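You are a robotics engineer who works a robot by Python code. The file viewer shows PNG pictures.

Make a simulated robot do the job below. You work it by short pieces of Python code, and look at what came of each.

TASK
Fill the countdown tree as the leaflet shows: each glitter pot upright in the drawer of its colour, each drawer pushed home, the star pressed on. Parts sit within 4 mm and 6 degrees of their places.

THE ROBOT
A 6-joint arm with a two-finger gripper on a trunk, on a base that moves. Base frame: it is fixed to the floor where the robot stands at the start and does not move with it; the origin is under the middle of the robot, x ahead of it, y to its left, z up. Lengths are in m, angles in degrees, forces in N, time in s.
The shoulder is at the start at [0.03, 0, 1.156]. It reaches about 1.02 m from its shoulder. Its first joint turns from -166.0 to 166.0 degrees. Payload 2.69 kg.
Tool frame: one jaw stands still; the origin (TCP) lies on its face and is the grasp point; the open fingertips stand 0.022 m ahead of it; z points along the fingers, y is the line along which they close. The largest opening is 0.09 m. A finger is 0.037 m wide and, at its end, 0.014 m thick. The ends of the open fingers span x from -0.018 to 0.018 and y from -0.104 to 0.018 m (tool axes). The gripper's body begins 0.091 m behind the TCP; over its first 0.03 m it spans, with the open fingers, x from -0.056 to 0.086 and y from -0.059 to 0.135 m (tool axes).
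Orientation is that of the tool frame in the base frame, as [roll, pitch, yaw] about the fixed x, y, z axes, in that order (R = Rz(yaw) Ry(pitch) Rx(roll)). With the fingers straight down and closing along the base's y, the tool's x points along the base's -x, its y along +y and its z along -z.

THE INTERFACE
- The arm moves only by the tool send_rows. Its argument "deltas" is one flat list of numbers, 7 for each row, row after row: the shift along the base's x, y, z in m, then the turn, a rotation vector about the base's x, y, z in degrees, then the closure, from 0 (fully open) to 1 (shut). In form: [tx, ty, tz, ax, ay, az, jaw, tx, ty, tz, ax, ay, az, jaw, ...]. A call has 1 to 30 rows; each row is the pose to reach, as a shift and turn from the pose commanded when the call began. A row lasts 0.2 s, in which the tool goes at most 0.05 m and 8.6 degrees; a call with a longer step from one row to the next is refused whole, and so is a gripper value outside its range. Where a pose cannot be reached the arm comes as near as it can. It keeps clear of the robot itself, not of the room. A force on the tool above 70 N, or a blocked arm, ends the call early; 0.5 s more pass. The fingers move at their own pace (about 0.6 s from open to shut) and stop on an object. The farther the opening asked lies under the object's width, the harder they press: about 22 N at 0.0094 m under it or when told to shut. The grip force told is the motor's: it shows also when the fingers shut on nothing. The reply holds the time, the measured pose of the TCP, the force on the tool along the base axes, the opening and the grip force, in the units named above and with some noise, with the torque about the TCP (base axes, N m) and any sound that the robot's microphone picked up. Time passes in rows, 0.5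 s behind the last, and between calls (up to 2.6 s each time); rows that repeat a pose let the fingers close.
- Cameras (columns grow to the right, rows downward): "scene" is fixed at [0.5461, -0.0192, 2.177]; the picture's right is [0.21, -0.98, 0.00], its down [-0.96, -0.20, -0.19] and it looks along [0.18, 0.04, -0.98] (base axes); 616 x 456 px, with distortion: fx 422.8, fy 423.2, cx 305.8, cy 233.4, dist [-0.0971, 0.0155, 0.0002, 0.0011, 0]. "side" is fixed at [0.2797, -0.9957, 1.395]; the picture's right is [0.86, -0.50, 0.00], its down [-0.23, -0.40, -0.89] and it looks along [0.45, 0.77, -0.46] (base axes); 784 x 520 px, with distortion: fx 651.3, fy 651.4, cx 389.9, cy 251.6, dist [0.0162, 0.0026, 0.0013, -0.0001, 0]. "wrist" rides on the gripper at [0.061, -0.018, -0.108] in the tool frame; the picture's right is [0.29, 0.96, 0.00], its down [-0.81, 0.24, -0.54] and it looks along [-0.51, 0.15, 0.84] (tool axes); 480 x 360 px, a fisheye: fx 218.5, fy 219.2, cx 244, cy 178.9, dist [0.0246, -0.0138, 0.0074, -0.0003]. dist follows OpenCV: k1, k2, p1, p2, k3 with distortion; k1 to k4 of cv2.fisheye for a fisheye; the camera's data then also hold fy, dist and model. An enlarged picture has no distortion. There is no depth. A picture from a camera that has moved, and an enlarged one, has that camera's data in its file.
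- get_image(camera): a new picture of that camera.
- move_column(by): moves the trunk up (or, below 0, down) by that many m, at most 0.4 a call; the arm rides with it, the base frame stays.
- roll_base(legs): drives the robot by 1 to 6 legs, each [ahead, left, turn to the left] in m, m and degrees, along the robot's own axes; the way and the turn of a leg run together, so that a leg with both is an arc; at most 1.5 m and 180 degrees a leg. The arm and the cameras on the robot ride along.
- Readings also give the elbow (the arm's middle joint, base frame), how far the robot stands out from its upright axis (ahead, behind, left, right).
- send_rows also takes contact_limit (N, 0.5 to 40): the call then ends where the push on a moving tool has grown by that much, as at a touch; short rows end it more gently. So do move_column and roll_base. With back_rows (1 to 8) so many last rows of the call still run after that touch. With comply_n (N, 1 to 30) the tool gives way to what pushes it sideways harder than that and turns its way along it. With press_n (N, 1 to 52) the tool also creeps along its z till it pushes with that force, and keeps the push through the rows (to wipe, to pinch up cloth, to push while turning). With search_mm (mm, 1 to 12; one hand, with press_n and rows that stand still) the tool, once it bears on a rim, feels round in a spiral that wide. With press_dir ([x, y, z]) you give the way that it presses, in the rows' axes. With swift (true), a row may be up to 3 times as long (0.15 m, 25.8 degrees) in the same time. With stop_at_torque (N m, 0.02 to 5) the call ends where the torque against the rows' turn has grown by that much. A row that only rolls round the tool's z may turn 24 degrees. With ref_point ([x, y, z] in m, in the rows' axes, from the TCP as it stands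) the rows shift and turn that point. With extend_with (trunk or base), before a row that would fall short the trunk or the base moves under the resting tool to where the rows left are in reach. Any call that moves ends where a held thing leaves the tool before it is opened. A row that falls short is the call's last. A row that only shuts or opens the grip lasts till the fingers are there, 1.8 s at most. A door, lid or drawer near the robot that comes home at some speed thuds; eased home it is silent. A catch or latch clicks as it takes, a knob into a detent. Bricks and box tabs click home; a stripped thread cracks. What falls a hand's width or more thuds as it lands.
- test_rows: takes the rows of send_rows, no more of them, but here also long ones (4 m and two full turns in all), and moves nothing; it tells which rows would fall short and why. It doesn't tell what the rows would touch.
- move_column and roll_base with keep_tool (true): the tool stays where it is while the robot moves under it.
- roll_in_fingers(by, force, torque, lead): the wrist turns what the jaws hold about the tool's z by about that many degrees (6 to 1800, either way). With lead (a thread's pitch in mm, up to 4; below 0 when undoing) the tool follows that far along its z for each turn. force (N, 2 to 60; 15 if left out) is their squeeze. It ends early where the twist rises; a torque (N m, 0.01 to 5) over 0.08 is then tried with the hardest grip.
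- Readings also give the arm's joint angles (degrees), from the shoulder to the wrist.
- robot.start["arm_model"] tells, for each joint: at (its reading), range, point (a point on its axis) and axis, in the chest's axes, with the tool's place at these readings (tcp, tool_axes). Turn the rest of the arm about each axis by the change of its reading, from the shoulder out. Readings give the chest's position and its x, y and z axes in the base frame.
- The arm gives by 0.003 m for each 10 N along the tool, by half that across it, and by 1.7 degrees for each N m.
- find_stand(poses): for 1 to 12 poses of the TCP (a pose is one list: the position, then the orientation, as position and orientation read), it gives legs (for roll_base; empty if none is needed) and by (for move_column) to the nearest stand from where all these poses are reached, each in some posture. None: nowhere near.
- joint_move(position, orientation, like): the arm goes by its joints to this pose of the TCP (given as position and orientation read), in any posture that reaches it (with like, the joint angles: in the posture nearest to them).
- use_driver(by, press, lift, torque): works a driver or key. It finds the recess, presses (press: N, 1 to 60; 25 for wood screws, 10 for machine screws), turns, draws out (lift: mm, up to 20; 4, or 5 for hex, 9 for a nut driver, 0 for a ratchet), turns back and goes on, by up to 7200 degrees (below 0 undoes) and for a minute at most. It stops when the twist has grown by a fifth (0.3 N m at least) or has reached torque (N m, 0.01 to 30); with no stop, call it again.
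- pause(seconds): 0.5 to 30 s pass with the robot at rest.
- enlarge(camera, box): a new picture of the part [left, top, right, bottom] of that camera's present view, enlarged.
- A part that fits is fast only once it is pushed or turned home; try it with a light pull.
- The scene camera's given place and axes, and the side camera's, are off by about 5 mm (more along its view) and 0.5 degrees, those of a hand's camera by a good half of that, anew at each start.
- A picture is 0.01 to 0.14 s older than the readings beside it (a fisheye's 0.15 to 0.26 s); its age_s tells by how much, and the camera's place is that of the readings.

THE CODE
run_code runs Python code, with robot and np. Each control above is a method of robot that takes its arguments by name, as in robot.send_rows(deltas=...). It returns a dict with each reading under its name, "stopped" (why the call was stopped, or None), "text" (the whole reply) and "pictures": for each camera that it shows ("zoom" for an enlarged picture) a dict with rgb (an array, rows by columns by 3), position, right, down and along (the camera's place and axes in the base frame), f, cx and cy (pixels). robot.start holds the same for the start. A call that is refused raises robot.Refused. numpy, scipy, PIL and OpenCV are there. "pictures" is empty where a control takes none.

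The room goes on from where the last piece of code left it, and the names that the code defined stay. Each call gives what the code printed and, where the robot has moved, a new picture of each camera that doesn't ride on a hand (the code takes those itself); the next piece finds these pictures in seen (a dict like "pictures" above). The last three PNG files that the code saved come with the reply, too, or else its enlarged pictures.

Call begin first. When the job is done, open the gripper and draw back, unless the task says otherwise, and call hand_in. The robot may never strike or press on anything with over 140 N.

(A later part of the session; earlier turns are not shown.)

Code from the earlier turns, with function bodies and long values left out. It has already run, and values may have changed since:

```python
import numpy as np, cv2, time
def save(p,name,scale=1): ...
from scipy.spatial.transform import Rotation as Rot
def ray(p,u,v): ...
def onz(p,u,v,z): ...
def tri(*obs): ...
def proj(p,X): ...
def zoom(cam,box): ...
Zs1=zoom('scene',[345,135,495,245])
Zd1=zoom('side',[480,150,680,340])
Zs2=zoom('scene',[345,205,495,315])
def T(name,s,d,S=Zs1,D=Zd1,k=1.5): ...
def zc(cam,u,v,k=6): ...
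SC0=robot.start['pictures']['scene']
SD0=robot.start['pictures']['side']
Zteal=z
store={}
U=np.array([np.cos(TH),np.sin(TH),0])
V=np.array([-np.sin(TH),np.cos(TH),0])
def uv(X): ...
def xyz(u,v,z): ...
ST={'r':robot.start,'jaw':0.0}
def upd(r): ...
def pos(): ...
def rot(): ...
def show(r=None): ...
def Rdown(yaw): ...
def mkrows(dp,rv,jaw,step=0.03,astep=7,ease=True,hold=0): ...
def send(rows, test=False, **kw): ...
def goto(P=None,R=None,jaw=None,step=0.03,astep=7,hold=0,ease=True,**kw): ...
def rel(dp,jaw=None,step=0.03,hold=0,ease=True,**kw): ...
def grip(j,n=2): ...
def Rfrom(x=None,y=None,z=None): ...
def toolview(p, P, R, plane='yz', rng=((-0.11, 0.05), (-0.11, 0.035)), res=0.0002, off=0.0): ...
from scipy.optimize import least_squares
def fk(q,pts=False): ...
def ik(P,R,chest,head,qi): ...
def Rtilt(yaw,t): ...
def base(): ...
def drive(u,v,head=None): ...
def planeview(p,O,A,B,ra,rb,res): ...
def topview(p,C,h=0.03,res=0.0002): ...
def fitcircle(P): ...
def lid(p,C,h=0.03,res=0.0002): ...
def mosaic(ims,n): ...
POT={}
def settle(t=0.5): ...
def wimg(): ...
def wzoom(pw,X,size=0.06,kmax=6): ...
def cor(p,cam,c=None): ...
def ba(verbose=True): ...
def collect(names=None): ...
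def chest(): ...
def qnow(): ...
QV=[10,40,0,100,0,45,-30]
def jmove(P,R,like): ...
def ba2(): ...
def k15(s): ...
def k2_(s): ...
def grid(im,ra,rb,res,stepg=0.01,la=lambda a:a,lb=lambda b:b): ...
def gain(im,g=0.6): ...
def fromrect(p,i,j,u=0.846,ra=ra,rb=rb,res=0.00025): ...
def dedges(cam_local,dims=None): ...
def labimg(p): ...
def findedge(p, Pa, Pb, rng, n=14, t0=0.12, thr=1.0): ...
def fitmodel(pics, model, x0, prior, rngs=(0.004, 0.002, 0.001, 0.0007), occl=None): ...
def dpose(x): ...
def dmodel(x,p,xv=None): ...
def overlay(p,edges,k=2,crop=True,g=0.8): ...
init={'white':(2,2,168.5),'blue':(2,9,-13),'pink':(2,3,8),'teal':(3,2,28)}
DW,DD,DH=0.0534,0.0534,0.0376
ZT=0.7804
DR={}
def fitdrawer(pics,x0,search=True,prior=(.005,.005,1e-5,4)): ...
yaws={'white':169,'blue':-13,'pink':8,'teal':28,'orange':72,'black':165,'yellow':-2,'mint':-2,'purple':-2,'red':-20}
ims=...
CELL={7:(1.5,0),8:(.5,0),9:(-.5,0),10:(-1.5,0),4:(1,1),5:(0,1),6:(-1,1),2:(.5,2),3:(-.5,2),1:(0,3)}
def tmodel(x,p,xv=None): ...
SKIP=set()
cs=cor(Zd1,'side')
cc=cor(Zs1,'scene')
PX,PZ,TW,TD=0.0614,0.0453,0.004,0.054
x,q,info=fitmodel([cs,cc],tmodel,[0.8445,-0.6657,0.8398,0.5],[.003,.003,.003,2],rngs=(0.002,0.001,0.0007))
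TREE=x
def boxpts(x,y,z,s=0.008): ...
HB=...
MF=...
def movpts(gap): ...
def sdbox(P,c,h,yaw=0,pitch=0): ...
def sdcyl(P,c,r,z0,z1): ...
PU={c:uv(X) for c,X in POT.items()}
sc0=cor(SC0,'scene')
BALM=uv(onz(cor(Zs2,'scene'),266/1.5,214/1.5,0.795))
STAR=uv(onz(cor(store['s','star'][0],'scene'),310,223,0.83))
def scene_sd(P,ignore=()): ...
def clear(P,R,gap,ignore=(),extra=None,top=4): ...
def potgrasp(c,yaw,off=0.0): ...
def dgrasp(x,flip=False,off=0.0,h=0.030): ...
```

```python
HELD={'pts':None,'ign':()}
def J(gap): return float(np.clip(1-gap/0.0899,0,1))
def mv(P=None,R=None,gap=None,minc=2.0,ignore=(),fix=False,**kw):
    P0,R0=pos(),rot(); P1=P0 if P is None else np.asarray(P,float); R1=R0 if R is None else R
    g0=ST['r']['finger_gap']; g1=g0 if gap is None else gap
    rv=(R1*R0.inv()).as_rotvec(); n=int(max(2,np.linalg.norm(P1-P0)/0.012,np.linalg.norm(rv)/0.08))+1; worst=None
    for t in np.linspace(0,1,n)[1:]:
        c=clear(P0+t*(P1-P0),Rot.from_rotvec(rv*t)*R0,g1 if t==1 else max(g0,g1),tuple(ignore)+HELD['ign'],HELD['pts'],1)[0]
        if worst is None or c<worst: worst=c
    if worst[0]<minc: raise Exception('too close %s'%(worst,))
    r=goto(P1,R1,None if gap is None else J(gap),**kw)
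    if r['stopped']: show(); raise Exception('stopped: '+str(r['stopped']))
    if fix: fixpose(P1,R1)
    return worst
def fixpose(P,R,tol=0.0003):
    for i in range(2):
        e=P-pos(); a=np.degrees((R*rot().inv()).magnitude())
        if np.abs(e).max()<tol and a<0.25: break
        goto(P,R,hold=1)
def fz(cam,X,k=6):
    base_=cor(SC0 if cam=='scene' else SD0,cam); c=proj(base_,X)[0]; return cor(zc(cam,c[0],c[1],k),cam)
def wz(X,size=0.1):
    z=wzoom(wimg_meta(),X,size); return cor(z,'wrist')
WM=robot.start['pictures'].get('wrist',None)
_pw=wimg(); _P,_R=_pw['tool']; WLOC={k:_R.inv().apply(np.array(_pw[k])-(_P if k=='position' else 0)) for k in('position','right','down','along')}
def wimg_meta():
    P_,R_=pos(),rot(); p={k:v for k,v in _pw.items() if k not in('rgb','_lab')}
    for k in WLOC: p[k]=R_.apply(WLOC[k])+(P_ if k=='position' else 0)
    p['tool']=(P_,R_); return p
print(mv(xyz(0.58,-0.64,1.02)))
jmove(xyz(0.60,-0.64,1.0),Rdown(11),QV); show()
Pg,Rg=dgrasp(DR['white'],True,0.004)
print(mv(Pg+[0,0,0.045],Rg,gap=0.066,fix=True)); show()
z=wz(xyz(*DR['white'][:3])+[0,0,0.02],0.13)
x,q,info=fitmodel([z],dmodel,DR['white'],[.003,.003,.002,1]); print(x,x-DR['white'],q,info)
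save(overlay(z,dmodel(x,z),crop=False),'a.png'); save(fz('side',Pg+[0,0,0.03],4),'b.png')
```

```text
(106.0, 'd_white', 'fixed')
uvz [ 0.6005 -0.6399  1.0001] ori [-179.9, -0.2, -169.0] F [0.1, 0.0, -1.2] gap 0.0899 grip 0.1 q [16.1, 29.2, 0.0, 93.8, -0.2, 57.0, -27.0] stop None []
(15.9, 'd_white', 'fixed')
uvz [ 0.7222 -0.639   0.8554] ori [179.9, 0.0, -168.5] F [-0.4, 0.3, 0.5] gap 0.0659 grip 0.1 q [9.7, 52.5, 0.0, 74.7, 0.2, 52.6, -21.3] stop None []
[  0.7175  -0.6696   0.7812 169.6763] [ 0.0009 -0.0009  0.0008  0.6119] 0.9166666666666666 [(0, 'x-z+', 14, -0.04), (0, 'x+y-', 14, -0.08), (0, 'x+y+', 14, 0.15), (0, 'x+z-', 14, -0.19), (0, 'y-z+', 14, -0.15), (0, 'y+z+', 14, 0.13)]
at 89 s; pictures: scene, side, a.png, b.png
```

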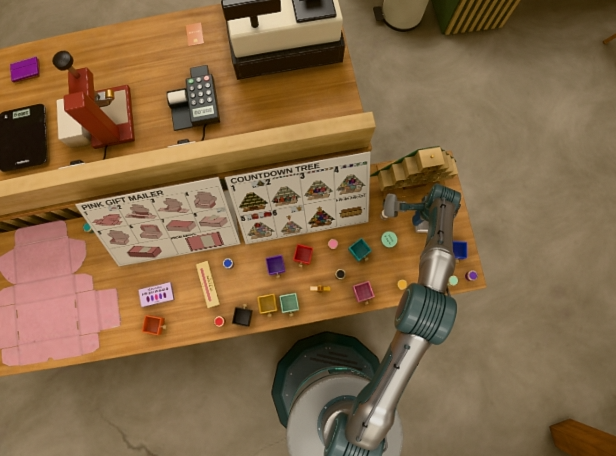

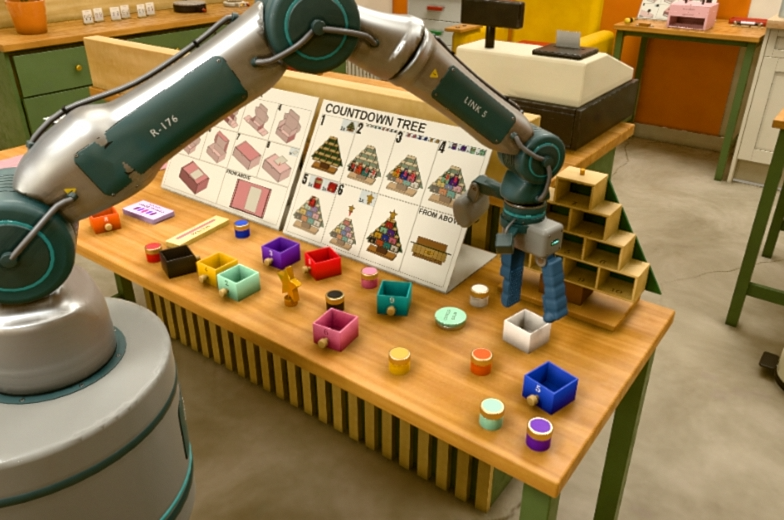

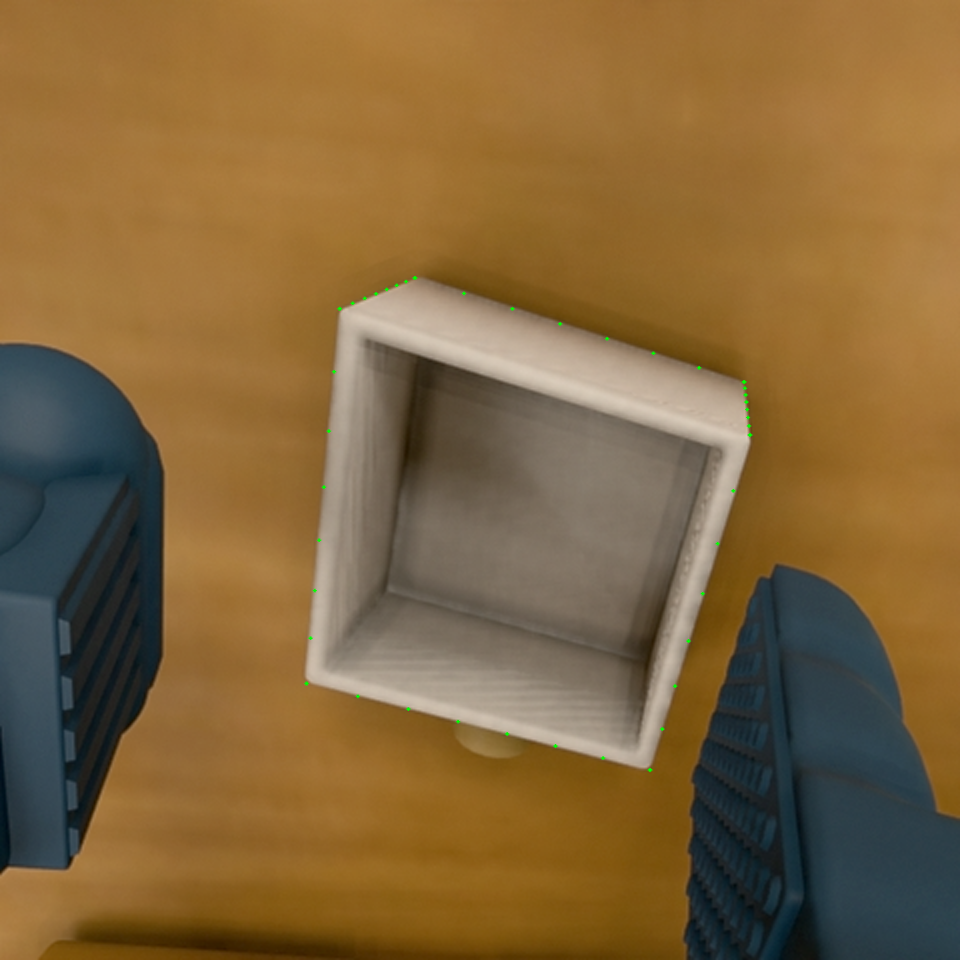

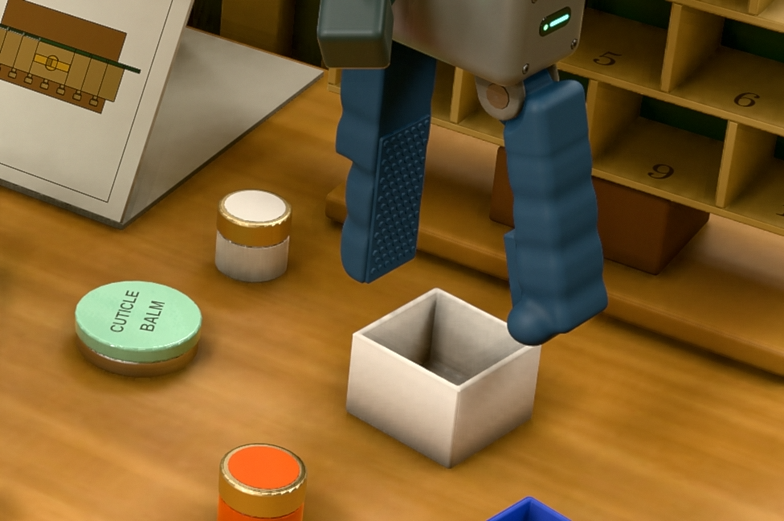

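```python
xw=DR['white'].copy(); xw[:2]=x[:2]
Pg,Rg=dgrasp(xw,True,0.004)
mv(Pg,Rg,ignore=('d_white',),step=0.01,contact_limit=6); show()
Pg,Rg=dgrasp(xw,True,0.001)
mv(Pg,Rg,ignore=('d_white',),step=0.01); show()
grip(J(0.058)); grip(J(0.048),3); show()
def inhand(X,R): return rot().inv().apply(X-pos()),rot().inv()*R
z=wz(xyz(*DR['white'][:3])+[0,0,0.02],0.13)
x,q,info=fitmodel([z],dmodel,list(xw)+[0,0],[.003,.003,.002,1,1,1]); print(x,q,info)
Ph,Rh=inhand(*dpose(x)); print(Ph,Rh.as_euler('xyz',degrees=True))
rel([0,0,0.02],step=0.006); show()
save(overlay(z,dmodel(x,z),crop=False),'a.png'); save(fz('side',Pg+[0,0,0.03],4),'b.png')
```

```text
uvz [ 0.7245 -0.6396  0.81  ] ori [-179.8, -0.1, -169.0] F [0.0, 0.2, -0.6] gap 0.0659 grip 0.1 q [9.5, 56.6, 0.0, 74.3, -0.4, 48.9, -20.2] stop None []
uvz [ 0.7236 -0.6428  0.8099] ori [180.0, 0.1, -169.1] F [-0.1, -0.2, 0.0] gap 0.0657 grip 0.1 q [10.0, 56.5, 0.0, 74.4, 0.3, 48.7, -21.2] stop None []
uvz [ 0.7235 -0.6427  0.8096] ori [179.9, 0.1, -168.9] F [-0.2, 0.5, -0.4] gap 0.054 grip 13.9 q [10.0, 56.6, 0.0, 74.3, 0.1, 49.0, -21.1] stop None []
[  0.7166  -0.6685   0.7806 168.8445  -0.7009  -0.2469] 0.9404761904761905 [(0, 'x-z+', 14, 0.05), (0, 'x+y-', 14, -0.0), (0, 'x+y+', 14, 0.06), (0, 'x+z-', 14, -0.1), (0, 'y-z+', 14, 0.25), (0, 'y+z+', 14, -0.04)]
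[ 0.002  -0.0267  0.0289] [179.8535   0.8005   0.2539]
uvz [ 0.7225 -0.6424  0.8302] ori [179.9, 0.1, -168.9] F [-0.2, -0.3, 0.1] gap 0.054 grip 13.7 q [9.9, 54.8, 0.0, 74.5, 0.1, 50.6, -21.1] stop None []
at 96 s; pictures: scene, side, a.png, b.png
```

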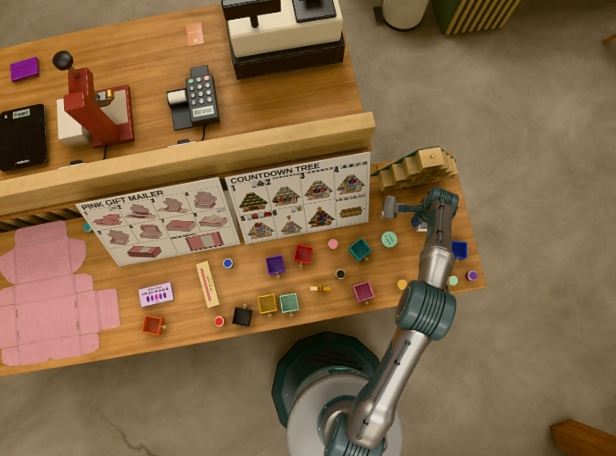

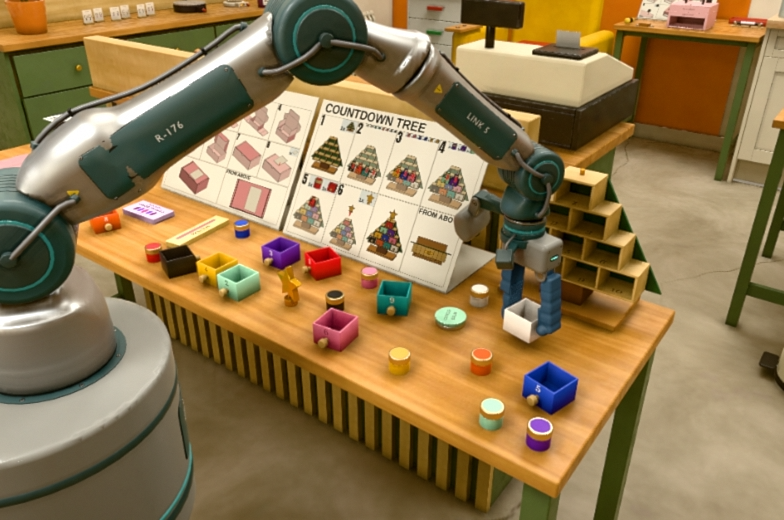

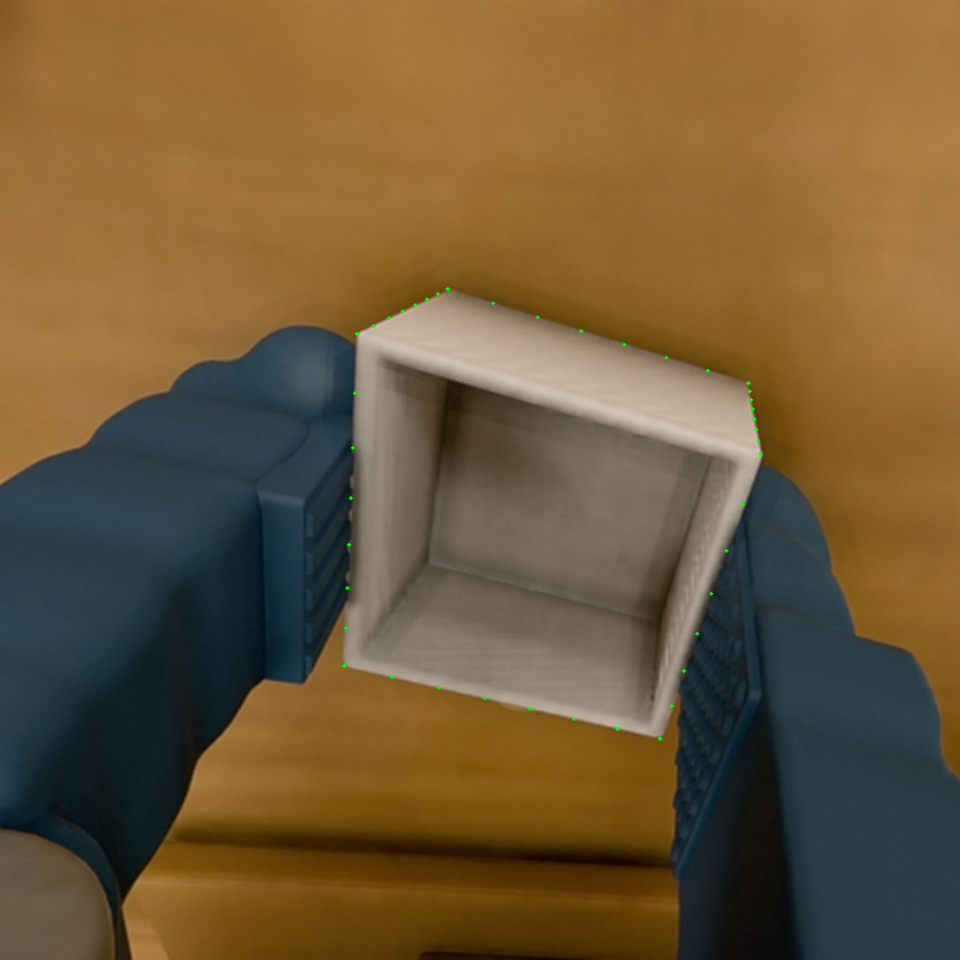

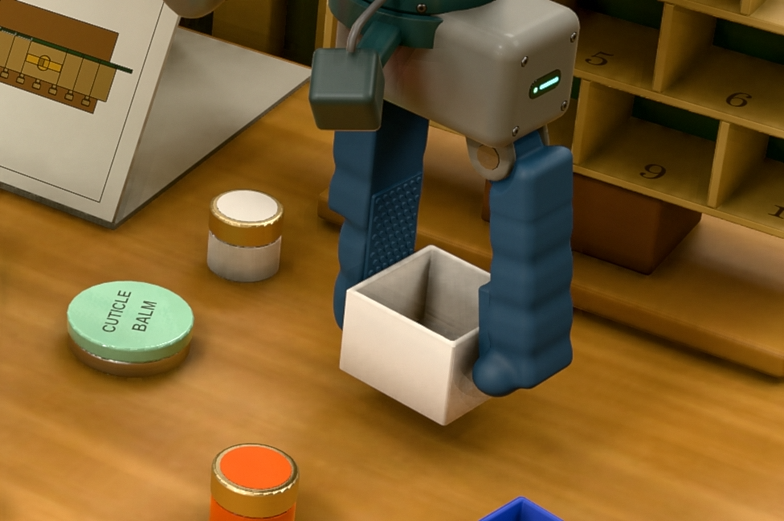

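```python
DPTS=np.vstack([boxpts((-DD/2,DD/2),(-DW/2,DW/2),(0,DH),.005),boxpts((-DD/2-.016,-DD/2),(-.007,.007),(.007,.021),.005)])
def hold_drawer(c,Ph,Rh): HELD.update(pts=Rh.apply(DPTS)+Ph,ign=('d_'+c,'k_'+c,'p_'+c) if c in FILLED else ('d_'+c,'k_'+c),P=Ph,R=Rh)
def release(): HELD.update(pts=None,ign=())
def toolfor(x):
    X,R=dpose(x); Rt=R*HELD['R'].inv(); return X-Rt.apply(HELD['P']),Rt
FILLED=set()
hold_drawer('white',np.array([0.002,-0.0267,0.029]),Rot.from_euler('xyz',[180,0,0],degrees=True))
STG=np.array([0.715,-0.675,ZT,0.5])
print(mv(pos()+[0,0,0.05]))
print(mv(xyz(0.62,-0.64,0.91)))
print(mv(None,Rdown(-75)))
Pp,Rp=toolfor(STG)
print(mv(xyz(0.63,-0.69,0.91),Rp)); show()
print(mv(Pp+[0,0,0.06],Rp))
print(mv(Pp+[0,0,0.006],Rp,fix=True,step=0.015)); show()
r=rel([0,0,-0.008],step=0.001,ease=False,contact_limit=2.5); show(); print(r['text']); print(pos()-Pp)
save(fz('side',Pp,4),'a.png')
```

```text
(33.2, 'table', 'held')
(59.2, 'p_orange', 'held')
(68.9, 'p_orange', 'held')
(70.3, 'p_orange', 'held')
uvz [ 0.6294 -0.6891  0.9107] ori [179.9, 0.4, 22.4] F [-0.9, -0.7, -0.2] gap 0.054 grip 13.5 q [18.1, 42.3, 0.0, 85.6, -0.3, 52.1, 139.7] stop None []
(45.4, 'tree2', 'cam')
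(6.0, 'table', 'held')
uvz [ 0.7133 -0.7009  0.8145] ori [-179.7, -0.3, 22.6] F [-0.5, 0.0, -1.0] gap 0.054 grip 14.0 q [14.5, 59.5, 0.0, 67.2, 0.4, 53.0, 142.8] stop None []
STOPPED stopped in row 8: the force on the tool changed by as much as was asked; the commanded pose now lies on the row's line, as far along as the tool got
uvz [ 0.714  -0.7018  0.8098] ori [-179.7, -0.3, 22.6] F [0.5, -0.3, 0.0] gap 0.054 grip 13.4 q [14.5, 59.9, 0.0, 67.0, 0.4, 52.7, 142.8] stop stopped in row 8: the force on the tool changed by as much as was asked; the commanded pose now lies on the row's line, as far along as the tool got []
clock: 113.2
position: [0.9249, -0.3832, 0.8098]
orientation: [-179.7, -0.3, 22.6]
force: [0.5, -0.3, 0.0]
moment: [-0.03, -0.01, -0.01]
finger_gap: 0.054
grasp_force: 13.4
joint angles: [14.5, 59.9, 0.0, 67.0, 0.4, 52.7, 142.8]
elbow: [0.6062, -0.3015, 1.2414]
joints allow a turn about the tool's z of: [30.0, -310.0]
trunk travel left (down, up): [-0.145, 0.395]
robot x, y, heading: [0.2196, -0.2099, 0.1]
stands out: [0.79, 0.27, 0.27, 0.33]
chest position: [0.2209, -0.2103, 1.0755]
chest axes: [[1.0, 0.0002, -0.0041], [-0.0002, 1.0, 0.001], [0.0041, -0.001, 1.0]]
stopped in row 8: the force on the tool changed by as much as was asked; the commanded pose now lies on the row's line, as far along as the tool got
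[0.0007 0.0002 0.0004]
at 113 s; pictures: scene, side, a.png
```

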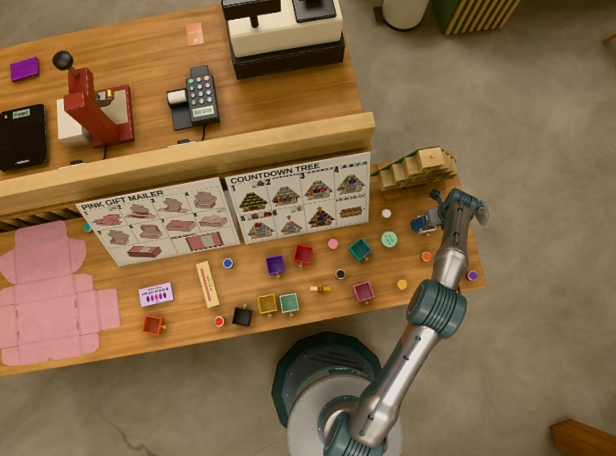

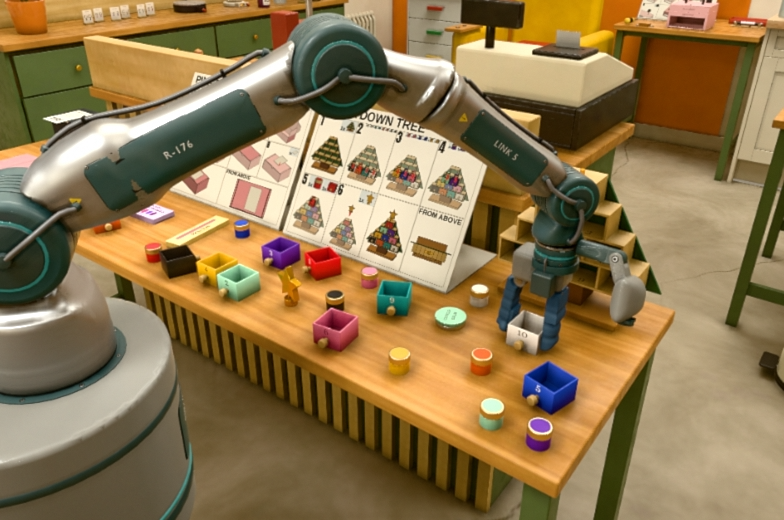

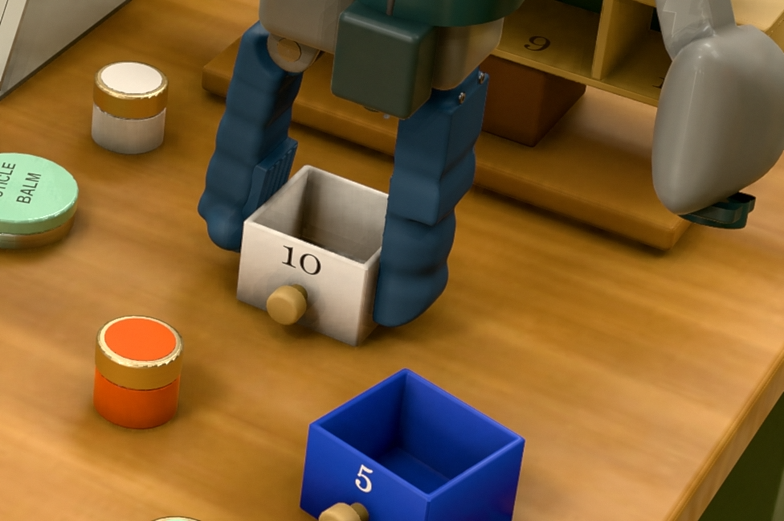

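```python
grip(J(0.066)); DR['white']=STG.copy(); release()
rel(rot().apply([0,0.003,0]),step=0.01)
rel([0,0,0.07],step=0.02)
print(mv(xyz(0.63,-0.66,0.91)))
print(mv(None,Rdown(-60)))
print(mv(xyz(0.63,-0.55,0.91),Rdown(40),gap=0.044))
Pg,Rg=potgrasp('white',40,0.004)
print(mv(Pg+[0,0,0.035],Rg,fix=True)); show()
pics=[fz('scene',xyz(*STG[:3])+[0,0,0.02]),fz('side',xyz(*STG[:3])+[0,0,0.02])]
x,q,info=fitdrawer(pics,STG); print(x,q,sum(i[2] for i in info)); DR['white']=x
z=wz(xyz(*PU['white']),0.09); a,ra_,ea,ia=lid(z,xyz(*PU['white'])); print(uv(a)-PU['white'],ra_,ea)
save(np.hstack([overlay(p,dmodel(x,p),crop=400) for p in pics]),'a.png'); save(z,'b.png'); save(fz('side',Pg+[0,0,0.02],5),'c.png')
```

```text
(44.9, 'd_white', 'fixed')
(74.6, 'tree3', 'handle')
(69.3, 'tree3', 'handle')
(17.4, 'leafCD', 'fixed')
uvz [ 0.7626 -0.5291  0.8537] ori [-179.9, 0.3, -140.2] F [-0.7, -0.3, 0.1] gap 0.0439 grip 0.0 q [-0.3, 50.8, 0.0, 78.9, 0.2, 49.8, -39.7] stop None []
[ 0.7161 -0.6742  0.7804  0.5278] 0.9693251533742331 163
[-0.0019 -0.0003  0.    ] 0.013591709743426677 9.408536858946179e-05
at 131 s; pictures: scene, side, a.png, b.png, c.png
```

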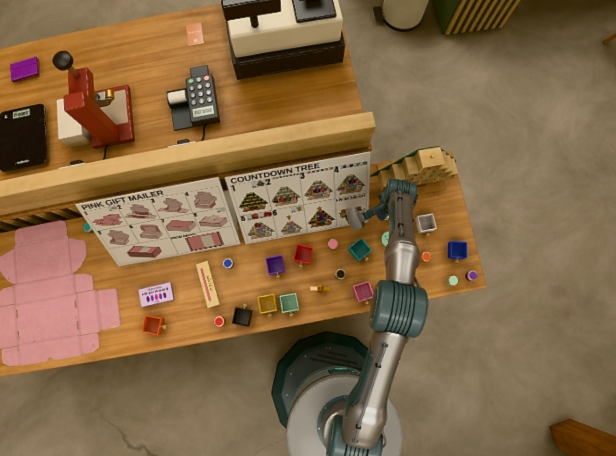

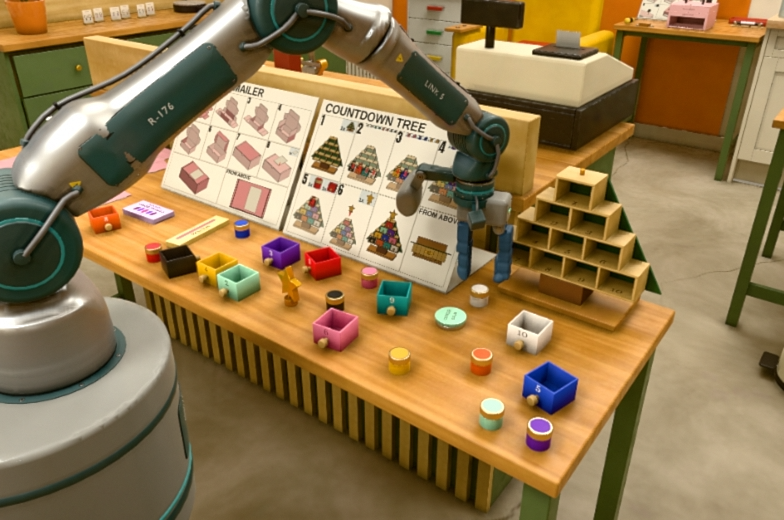

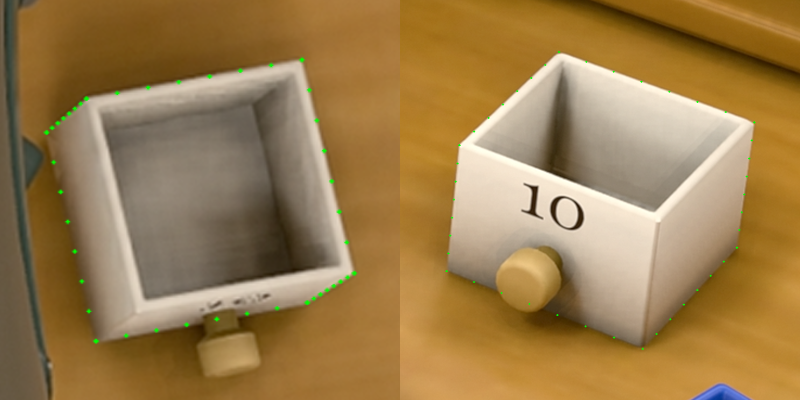

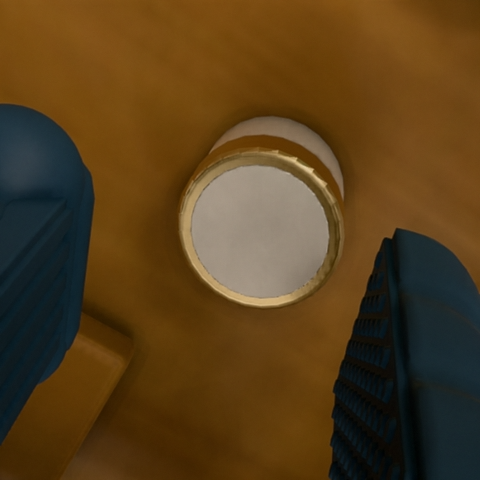

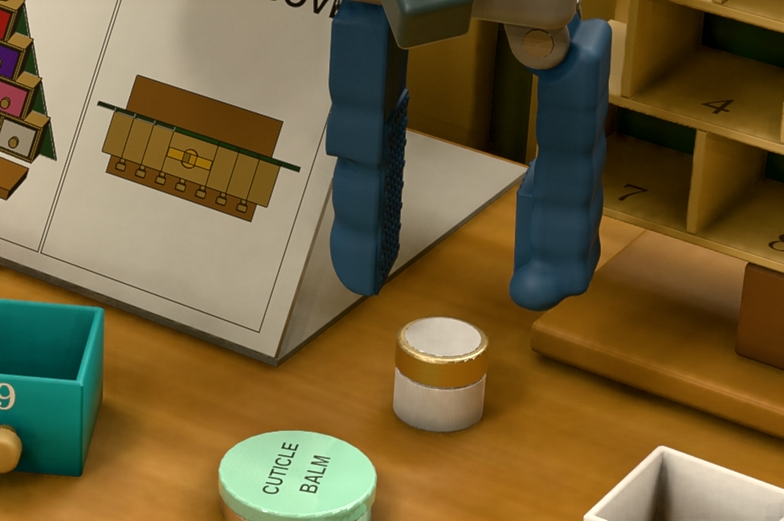

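```python
Rg=Rdown(40); Xp=a.copy(); TOPZ=0.0065
mv(Xp+Rg.apply([0,0.020,-TOPZ]),Rg,ignore=('p_white',),step=0.01,contact_limit=5)
mv(Xp+Rg.apply([0,0.017,-TOPZ]),Rg,ignore=('p_white',),step=0.01,fix=True); show()
grip(J(0.037)); grip(J(0.028),3); show()
z0=wz(Xp,0.09); s0=fz('side',Xp,6)
rel([0,0,0.02],step=0.006); show()
Xh=pos()+rot().apply([0,-0.016,TOPZ])
z=wz(Xh,0.09); a2,ra_,ea,ia=lid(z,Xh); print(rot().inv().apply(a2-pos()),ra_,ea)
s1=fz('side',Xh,6); a3,rb_,eb,ib=lid(s1,Xh); print(rot().inv().apply(a3-pos()),rb_,eb)
save(np.hstack([z0['rgb'],z['rgb']]),'a.png'); save(s0,'b.png'); save(s1,'c.png')
```

```text
uvz [ 0.7632 -0.532   0.8174] ori [179.9, 0.3, -140.2] F [0.3, -0.3, -0.5] gap 0.0439 grip 0.1 q [0.0, 54.1, 0.0, 78.2, 0.2, 47.3, -40.0] stop None []
uvz [ 0.7626 -0.5332  0.818 ] ori [179.8, 0.0, -139.9] F [-0.2, 0.6, 0.2] gap 0.0311 grip 7.0 q [0.0, 54.2, 0.0, 78.1, 0.2, 47.6, -40.3] stop None []
uvz [ 0.7643 -0.5316  0.8381] ori [179.8, 0.0, -139.9] F [-0.3, 0.8, 0.2] gap 0.0311 grip 6.7 q [0.0, 52.6, 0.0, 77.8, 0.2, 49.5, -40.2] stop None []
[-0.0027 -0.0162  0.0065] 0.013453525165943591 0.00016515215252229355
[-0.0007 -0.0165  0.0065] 0.013675063637028397 0.0012567316362369692
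at 139 s; pictures: scene, side, a.png, b.png, c.png
```

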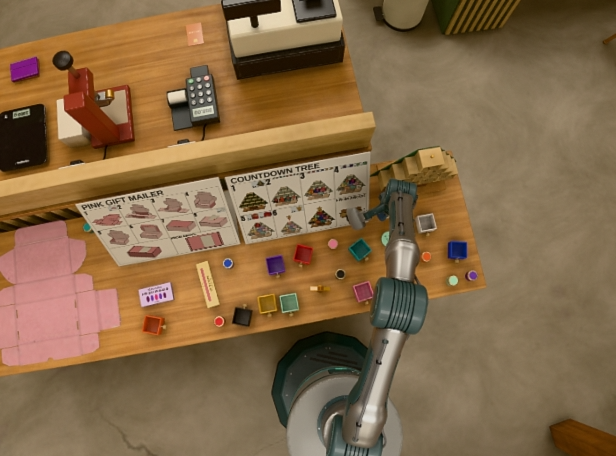

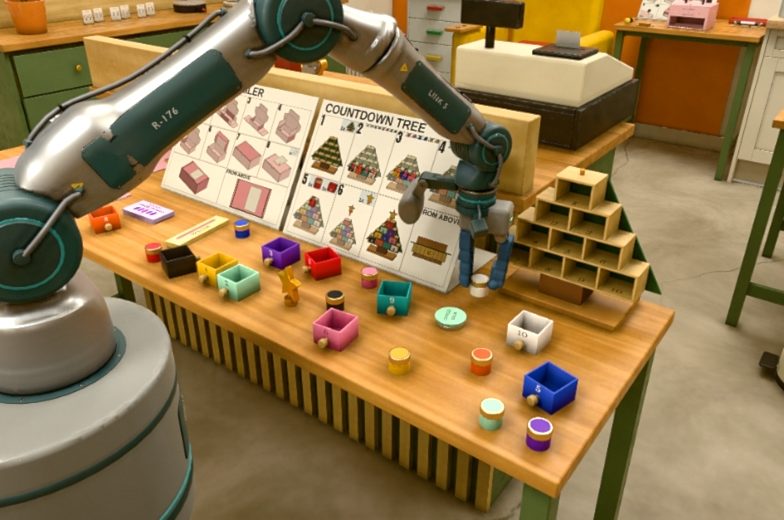

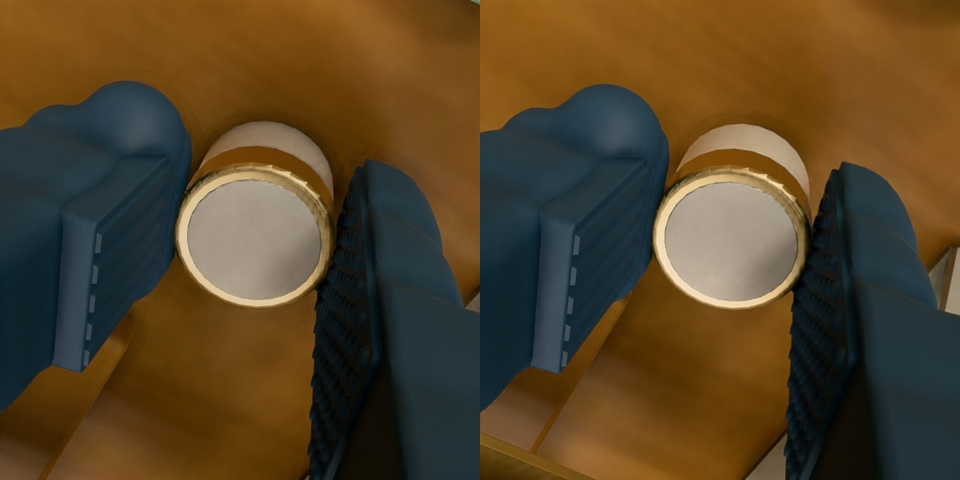

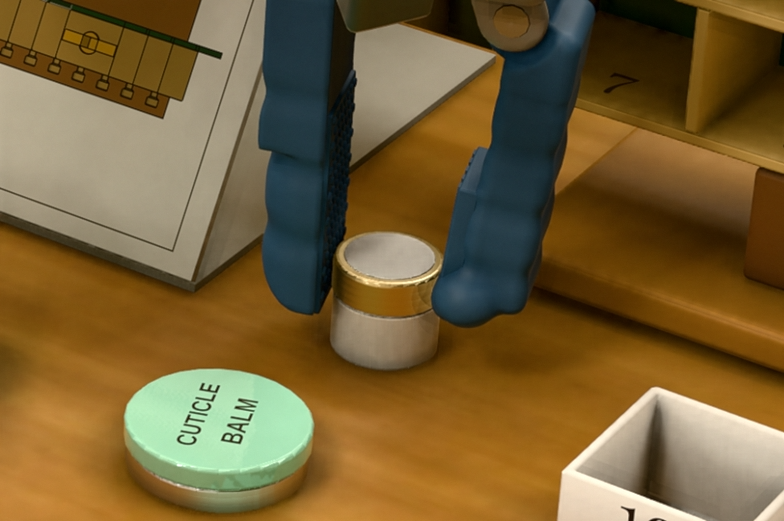

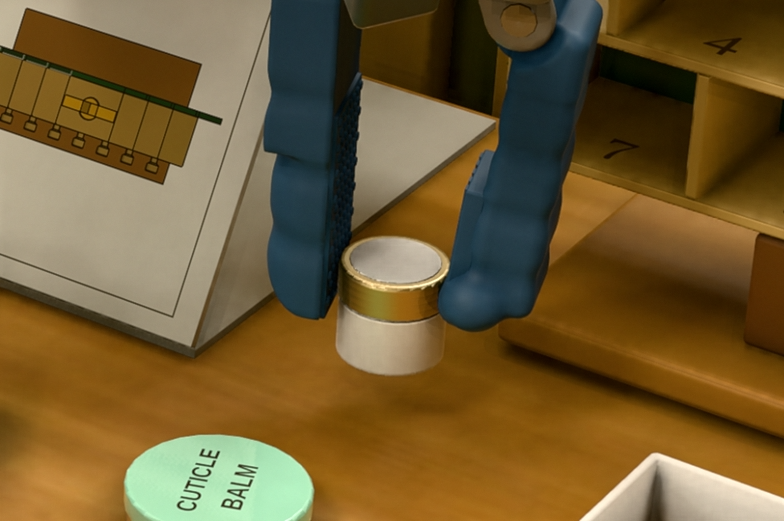

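```python
th=np.radians(np.arange(0,360,20)); PPTS=np.vstack([np.c_[.016*np.cos(th),.016*np.sin(th),np.full(len(th),zz)] for zz in(0,.01,.02,.03)])
def hold_pot(c,Pl): HELD.update(pts=PPTS+Pl,ign=('p_'+c,),P=np.array(Pl))
hold_pot('white',[-0.0027,-0.0162,0.007])
c='white'; xd=DR[c]; Rp=Rdown(22+xd[3])
def potover(xd,Rp,tiph): # tiph: height of the fixed fingertip above the rim
    X=xyz(xd[0],xd[1],0)-Rp.apply([HELD['P'][0],HELD['P'][1],0]); X[2]=xd[2]+DH+0.022+tiph; return X
print(mv(pos()+[0,0,0.04],step=0.02))
print(mv(potover(xd,Rp,0.035),Rp,step=0.02))
print(mv(potover(xd,Rp,0.019),Rp,step=0.01,fix=True)); show()
def look_pot(xd):
    z=wz(xyz(*xd[:3])+[0,0,0.04],0.13)
    x,q,info=fitmodel([z],dmodel,xd,[.003,.003,.002,1]); Xh=pos()+rot().apply(HELD['P']); a2,ra_,ea,ia=lid(z,Xh)
    print('drawer',x,round(q,2),info,'pot',rot().inv().apply(a2-pos()),ra_,'off',(uv(a2)-x[:3])[:2])
    return z,x,a2
z,x,a2=look_pot(xd)
save(overlay(z,dmodel(x,z),crop=False),'a.png'); save(fz('side',pos(),6),'b.png')
```

```text
(19.2, 'leafCD', 'fixed')
(20.0, 'd_white', 'held')
(4.0, 'd_white', 'held')
uvz [ 0.7146 -0.659   0.859 ] ori [-179.6, -0.4, -157.7] F [0.8, -0.1, 0.5] gap 0.0311 grip 6.2 q [11.3, 52.7, 0.0, 73.8, -0.6, 53.5, -33.2] stop None []
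drawer [ 0.7163 -0.6738  0.7802  1.3767] 0.68 [(0, 'x-y-', 14, 0.04), (0, 'x-y+', 14, -0.04), (0, 'x-z-', 13, 0.36), (0, 'x+z+', 4, -0.35), (0, 'y-z+', 4, -0.14), (0, 'y+z+', 10, 0.51)] pot [-0.0011 -0.0152  0.007 ] 0.013298838772667815 off [-0.0006 -0.0004]
at 145 s; pictures: scene, side, a.png, b.png
```

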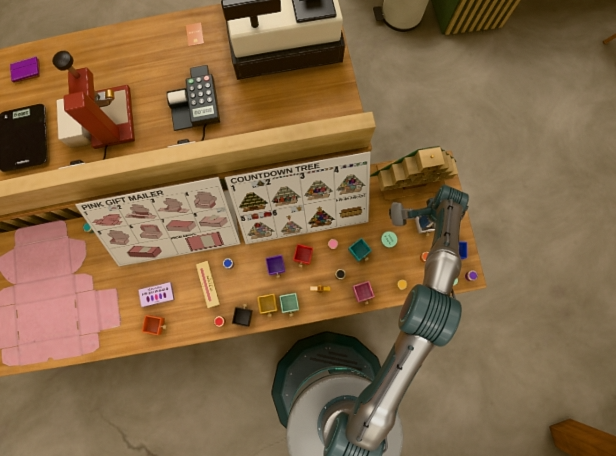

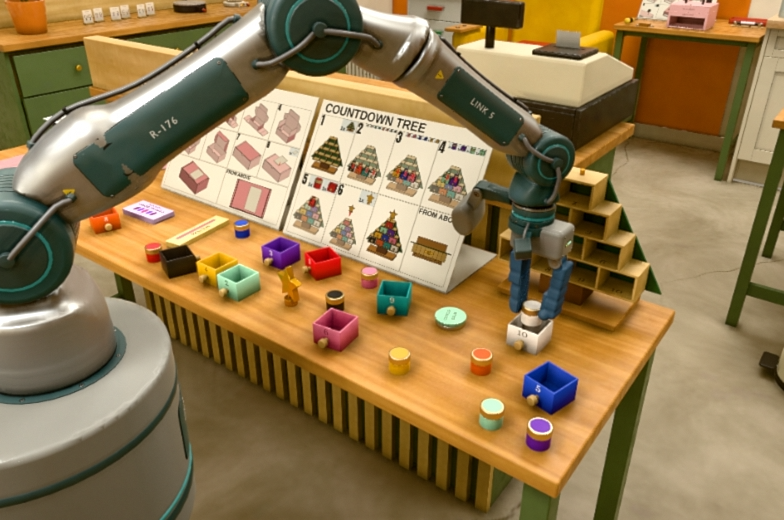

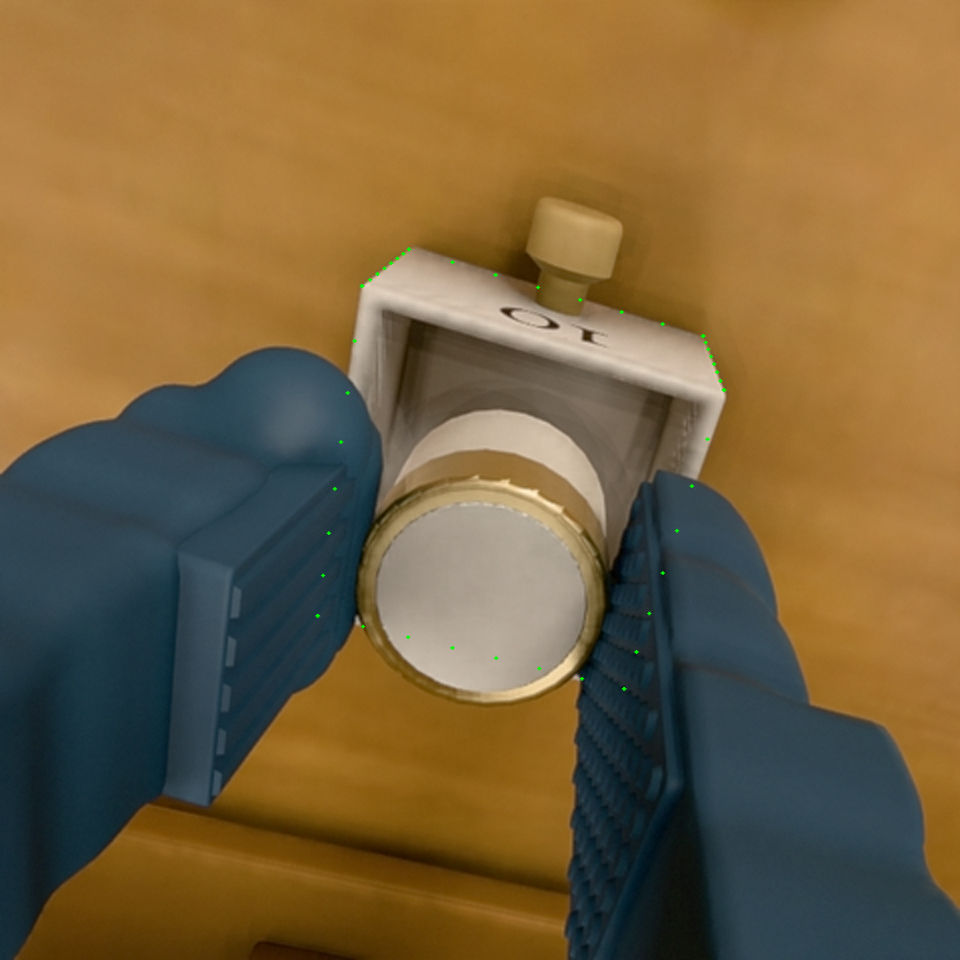

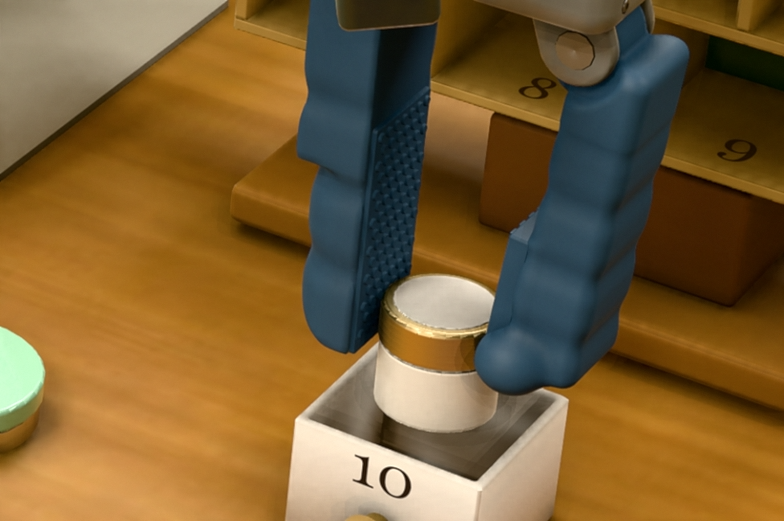

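```python
# nominal mount from the statement, refined by an at-rest picture
settle(1.0); _pw=wimg(); _P,_R=_pw['tool']; WLOC={k:_R.inv().apply(np.array(_pw[k])-(_P if k=='position' else 0)) for k in('position','right','down','along')}; print(WLOC)
def toolof(p):
    Mc=np.stack([p['right'],p['down'],p['along']],1); Ml=np.stack([WLOC['right'],WLOC['down'],WLOC['along']],1)
    R_=Rot.from_matrix(Mc@Ml.T); return np.array(p['position'])-R_.apply(WLOC['position']),R_
def wz(X,size=0.1):
    z=wzoom(wimg_meta(),X,size); z['tool']=toolof(z); return cor(z,'wrist')
def loc(z,X): return z['tool'][1].inv().apply(X-z['tool'][0])
def look_pot(xd):
    z=wz(xyz(*xd[:3])+[0,0,0.04],0.13)
    x,q,info=fitmodel([z],dmodel,xd,[.003,.003,.001,0.3]); Xh=z['tool'][0]+z['tool'][1].apply(HELD['P']); a2,ra_,ea,ia=lid(z,Xh)
    print('drawer',x,round(q,2),'pot',loc(z,a2),ra_,'off',(uv(a2)-x[:3])[:2])
    return z,x,a2
z,x,a2=look_pot(xd)
d=xyz(x[0],x[1],0)-a2; d[2]=-0.015
rel(d,step=0.005); show()
r=rel([0,0,-0.010],step=0.001,ease=False,contact_limit=2.0); show(); print('tip above rim',pos()[2]-0.022-ZT-DH)
settle(); z,x,a2=look_pot(xd)
save(overlay(z,dmodel(x,z),crop=False),'a.png'); save(fz('side',pos(),6),'b.png')
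```

```text
{'position': array([ 0.0616, -0.0179, -0.1076]), 'right': array([ 0.288 ,  0.9576, -0.0027]), 'down': array([-0.8087,  0.2417, -0.5363]), 'along': array([-0.5129,  0.1567,  0.8441])}
drawer [ 0.7166 -0.6739  0.7803  0.5911] 0.66 pot [-0.0011 -0.0152  0.007 ] 0.013395286257290957 off [-0.0006 -0.0003]
uvz [ 0.7151 -0.6588  0.8443] ori [-179.6, -0.5, -157.7] F [0.0, 0.4, 0.6] gap 0.0311 grip 6.9 q [11.3, 54.1, 0.0, 73.6, -0.6, 52.4, -33.1] stop None []
STOPPED stopped in row 7: the force on the tool changed by as much as was asked; the commanded pose now lies on the row's line, as far along as the tool got
uvz [ 0.7145 -0.658   0.8404] ori [-179.6, -0.4, -157.7] F [0.3, 0.4, 0.4] gap 0.0311 grip 6.3 q [11.3, 54.3, 0.0, 73.7, -0.6, 52.0, -33.2] stop stopped in row 7: the force on the tool changed by as much as was asked; the commanded pose now lies on the row's line, as far along as the tool got []
tip above rim 0.0004000000000000323
drawer [ 0.716  -0.6736  0.7804  0.3914] 0.71 pot [-0.0011 -0.0151  0.007 ] 0.013432941166139674 off [-0.0001 -0.0003]
at 150 s; pictures: scene, side, a.png, b.png
```

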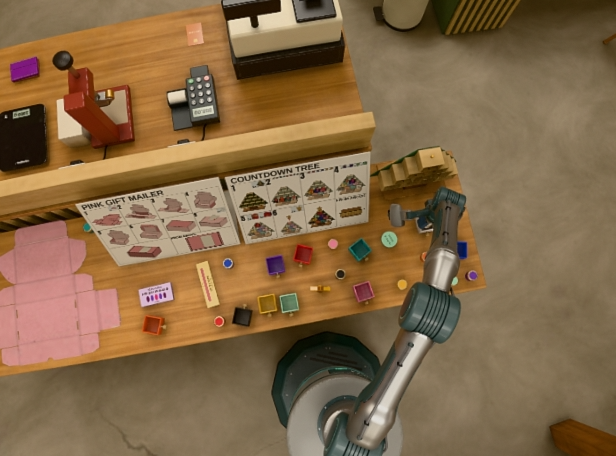

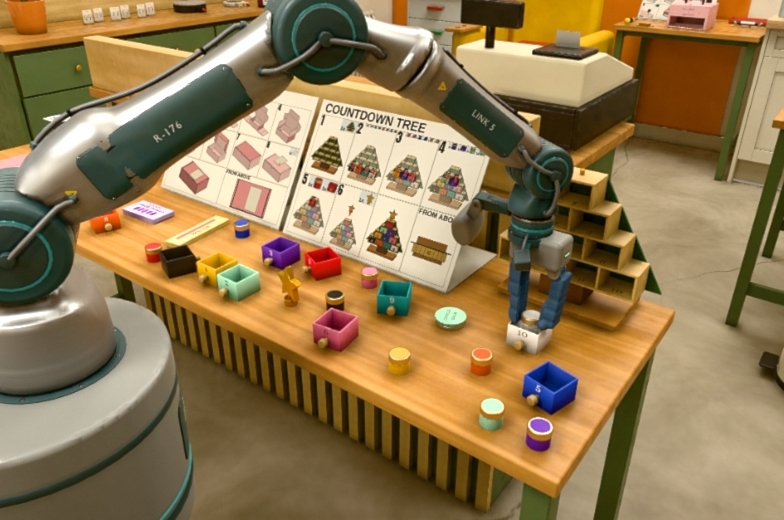

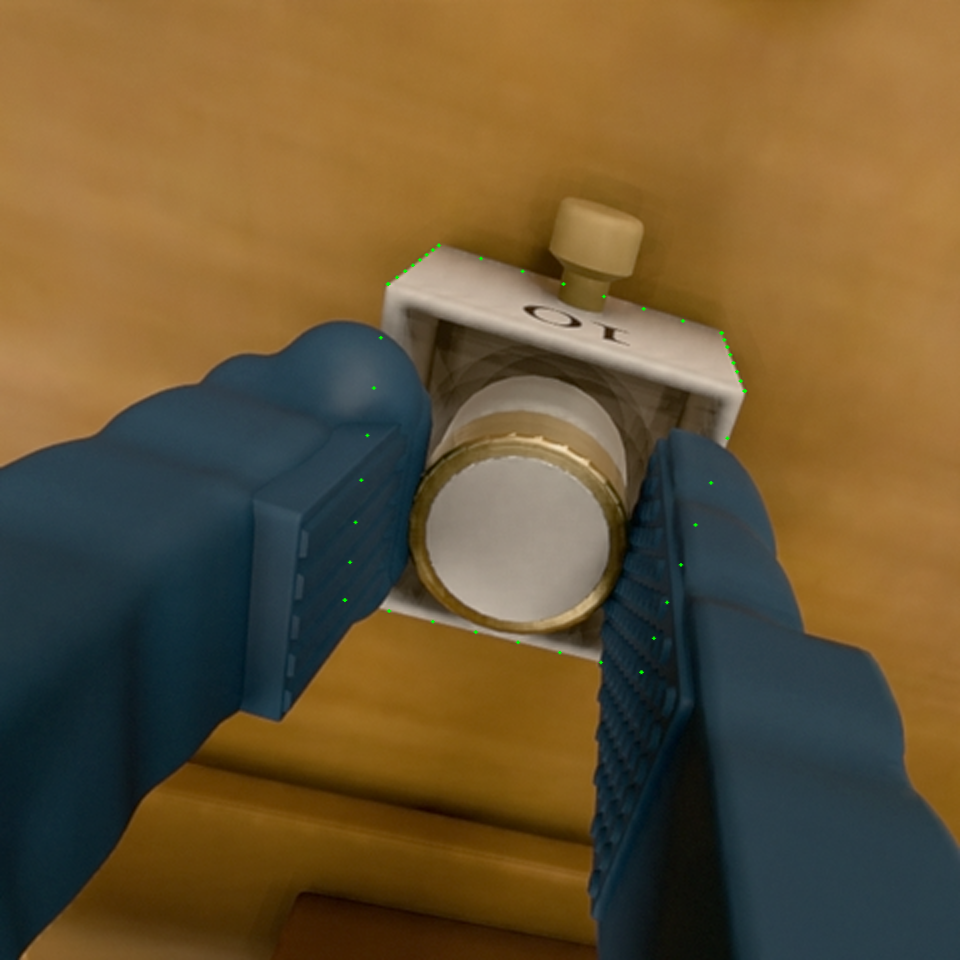

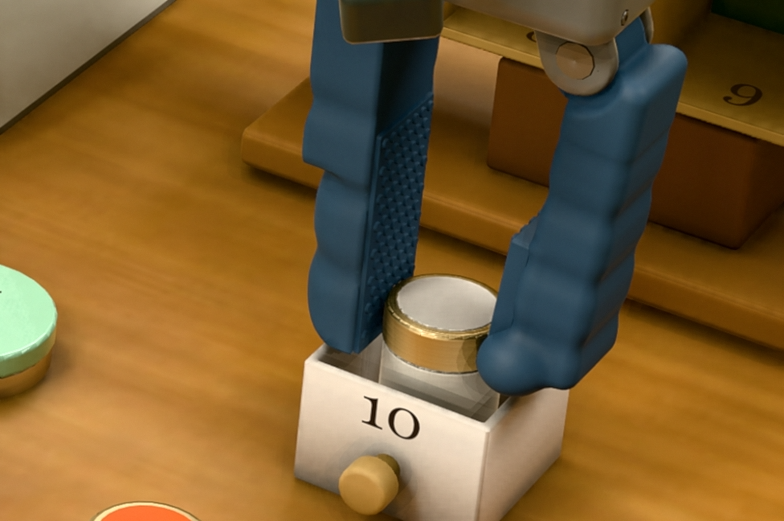

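```python
r=grip(J(0.036),3); print(r['text']); release()
rel([0,0,0.035],step=0.01); grip(J(0.06)); settle()
def check_pot(c,xd=None):
    xd=DR[c] if xd is None else xd
    z=wz(xyz(*xd[:3])+[0,0,0.03],0.12)
    x,q,info=fitmodel([z],dmodel,xd,[.003,.003,.001,1]); Xh=xyz(x[0],x[1],x[2]+0.033); a2,ra_,ea,ia=lid(z,Xh)
    off=dpose(x)[1].inv().apply(a2-dpose(x)[0]); print('drawer',x,round(q,2),'pot off (depth,left)',off[:2]*1000,'r',ra_,ea)
    return z,x,off
z,x,off=check_pot('white')
save(overlay(z,dmodel(x,z),crop=False),'a.png'); save(fz('side',xyz(*x[:3])+[0,0,0.03],6),'b.png')
```

```text
clock: 151.4
position: [0.9089, -0.3423, 0.8403]
orientation: [-179.7, -0.5, -157.7]
force: [0.5, -0.5, 1.1]
mean force: [-0.11, -0.31, 0.63]
moment: [-0.01, -0.01, 0.01]
finger_gap: 0.0359
grasp_force: 0.0
joint angles: [11.3, 54.4, 0.0, 73.6, -0.5, 52.0, -33.2]
elbow: [0.595, -0.277, 1.2783]
joints allow a turn about the tool's z of: [200.0, -140.0]
trunk travel left (down, up): [-0.145, 0.395]
robot x, y, heading: [0.2196, -0.2099, 0.1]
stands out: [0.748, 0.27, 0.27, 0.27]
chest position: [0.2204, -0.2101, 1.0754]
chest axes: [[1.0, 0.0002, -0.0039], [-0.0002, 1.0, 0.0007], [0.0039, -0.0007, 1.0]]
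drawer [ 0.7169 -0.674   0.7801  0.1334] 0.82 pot off (depth,left) [ 0.3591 -1.3161] r 0.01354565529618881 5.565270920546112e-05
at 154 s; pictures: scene, side, a.png, b.png
```

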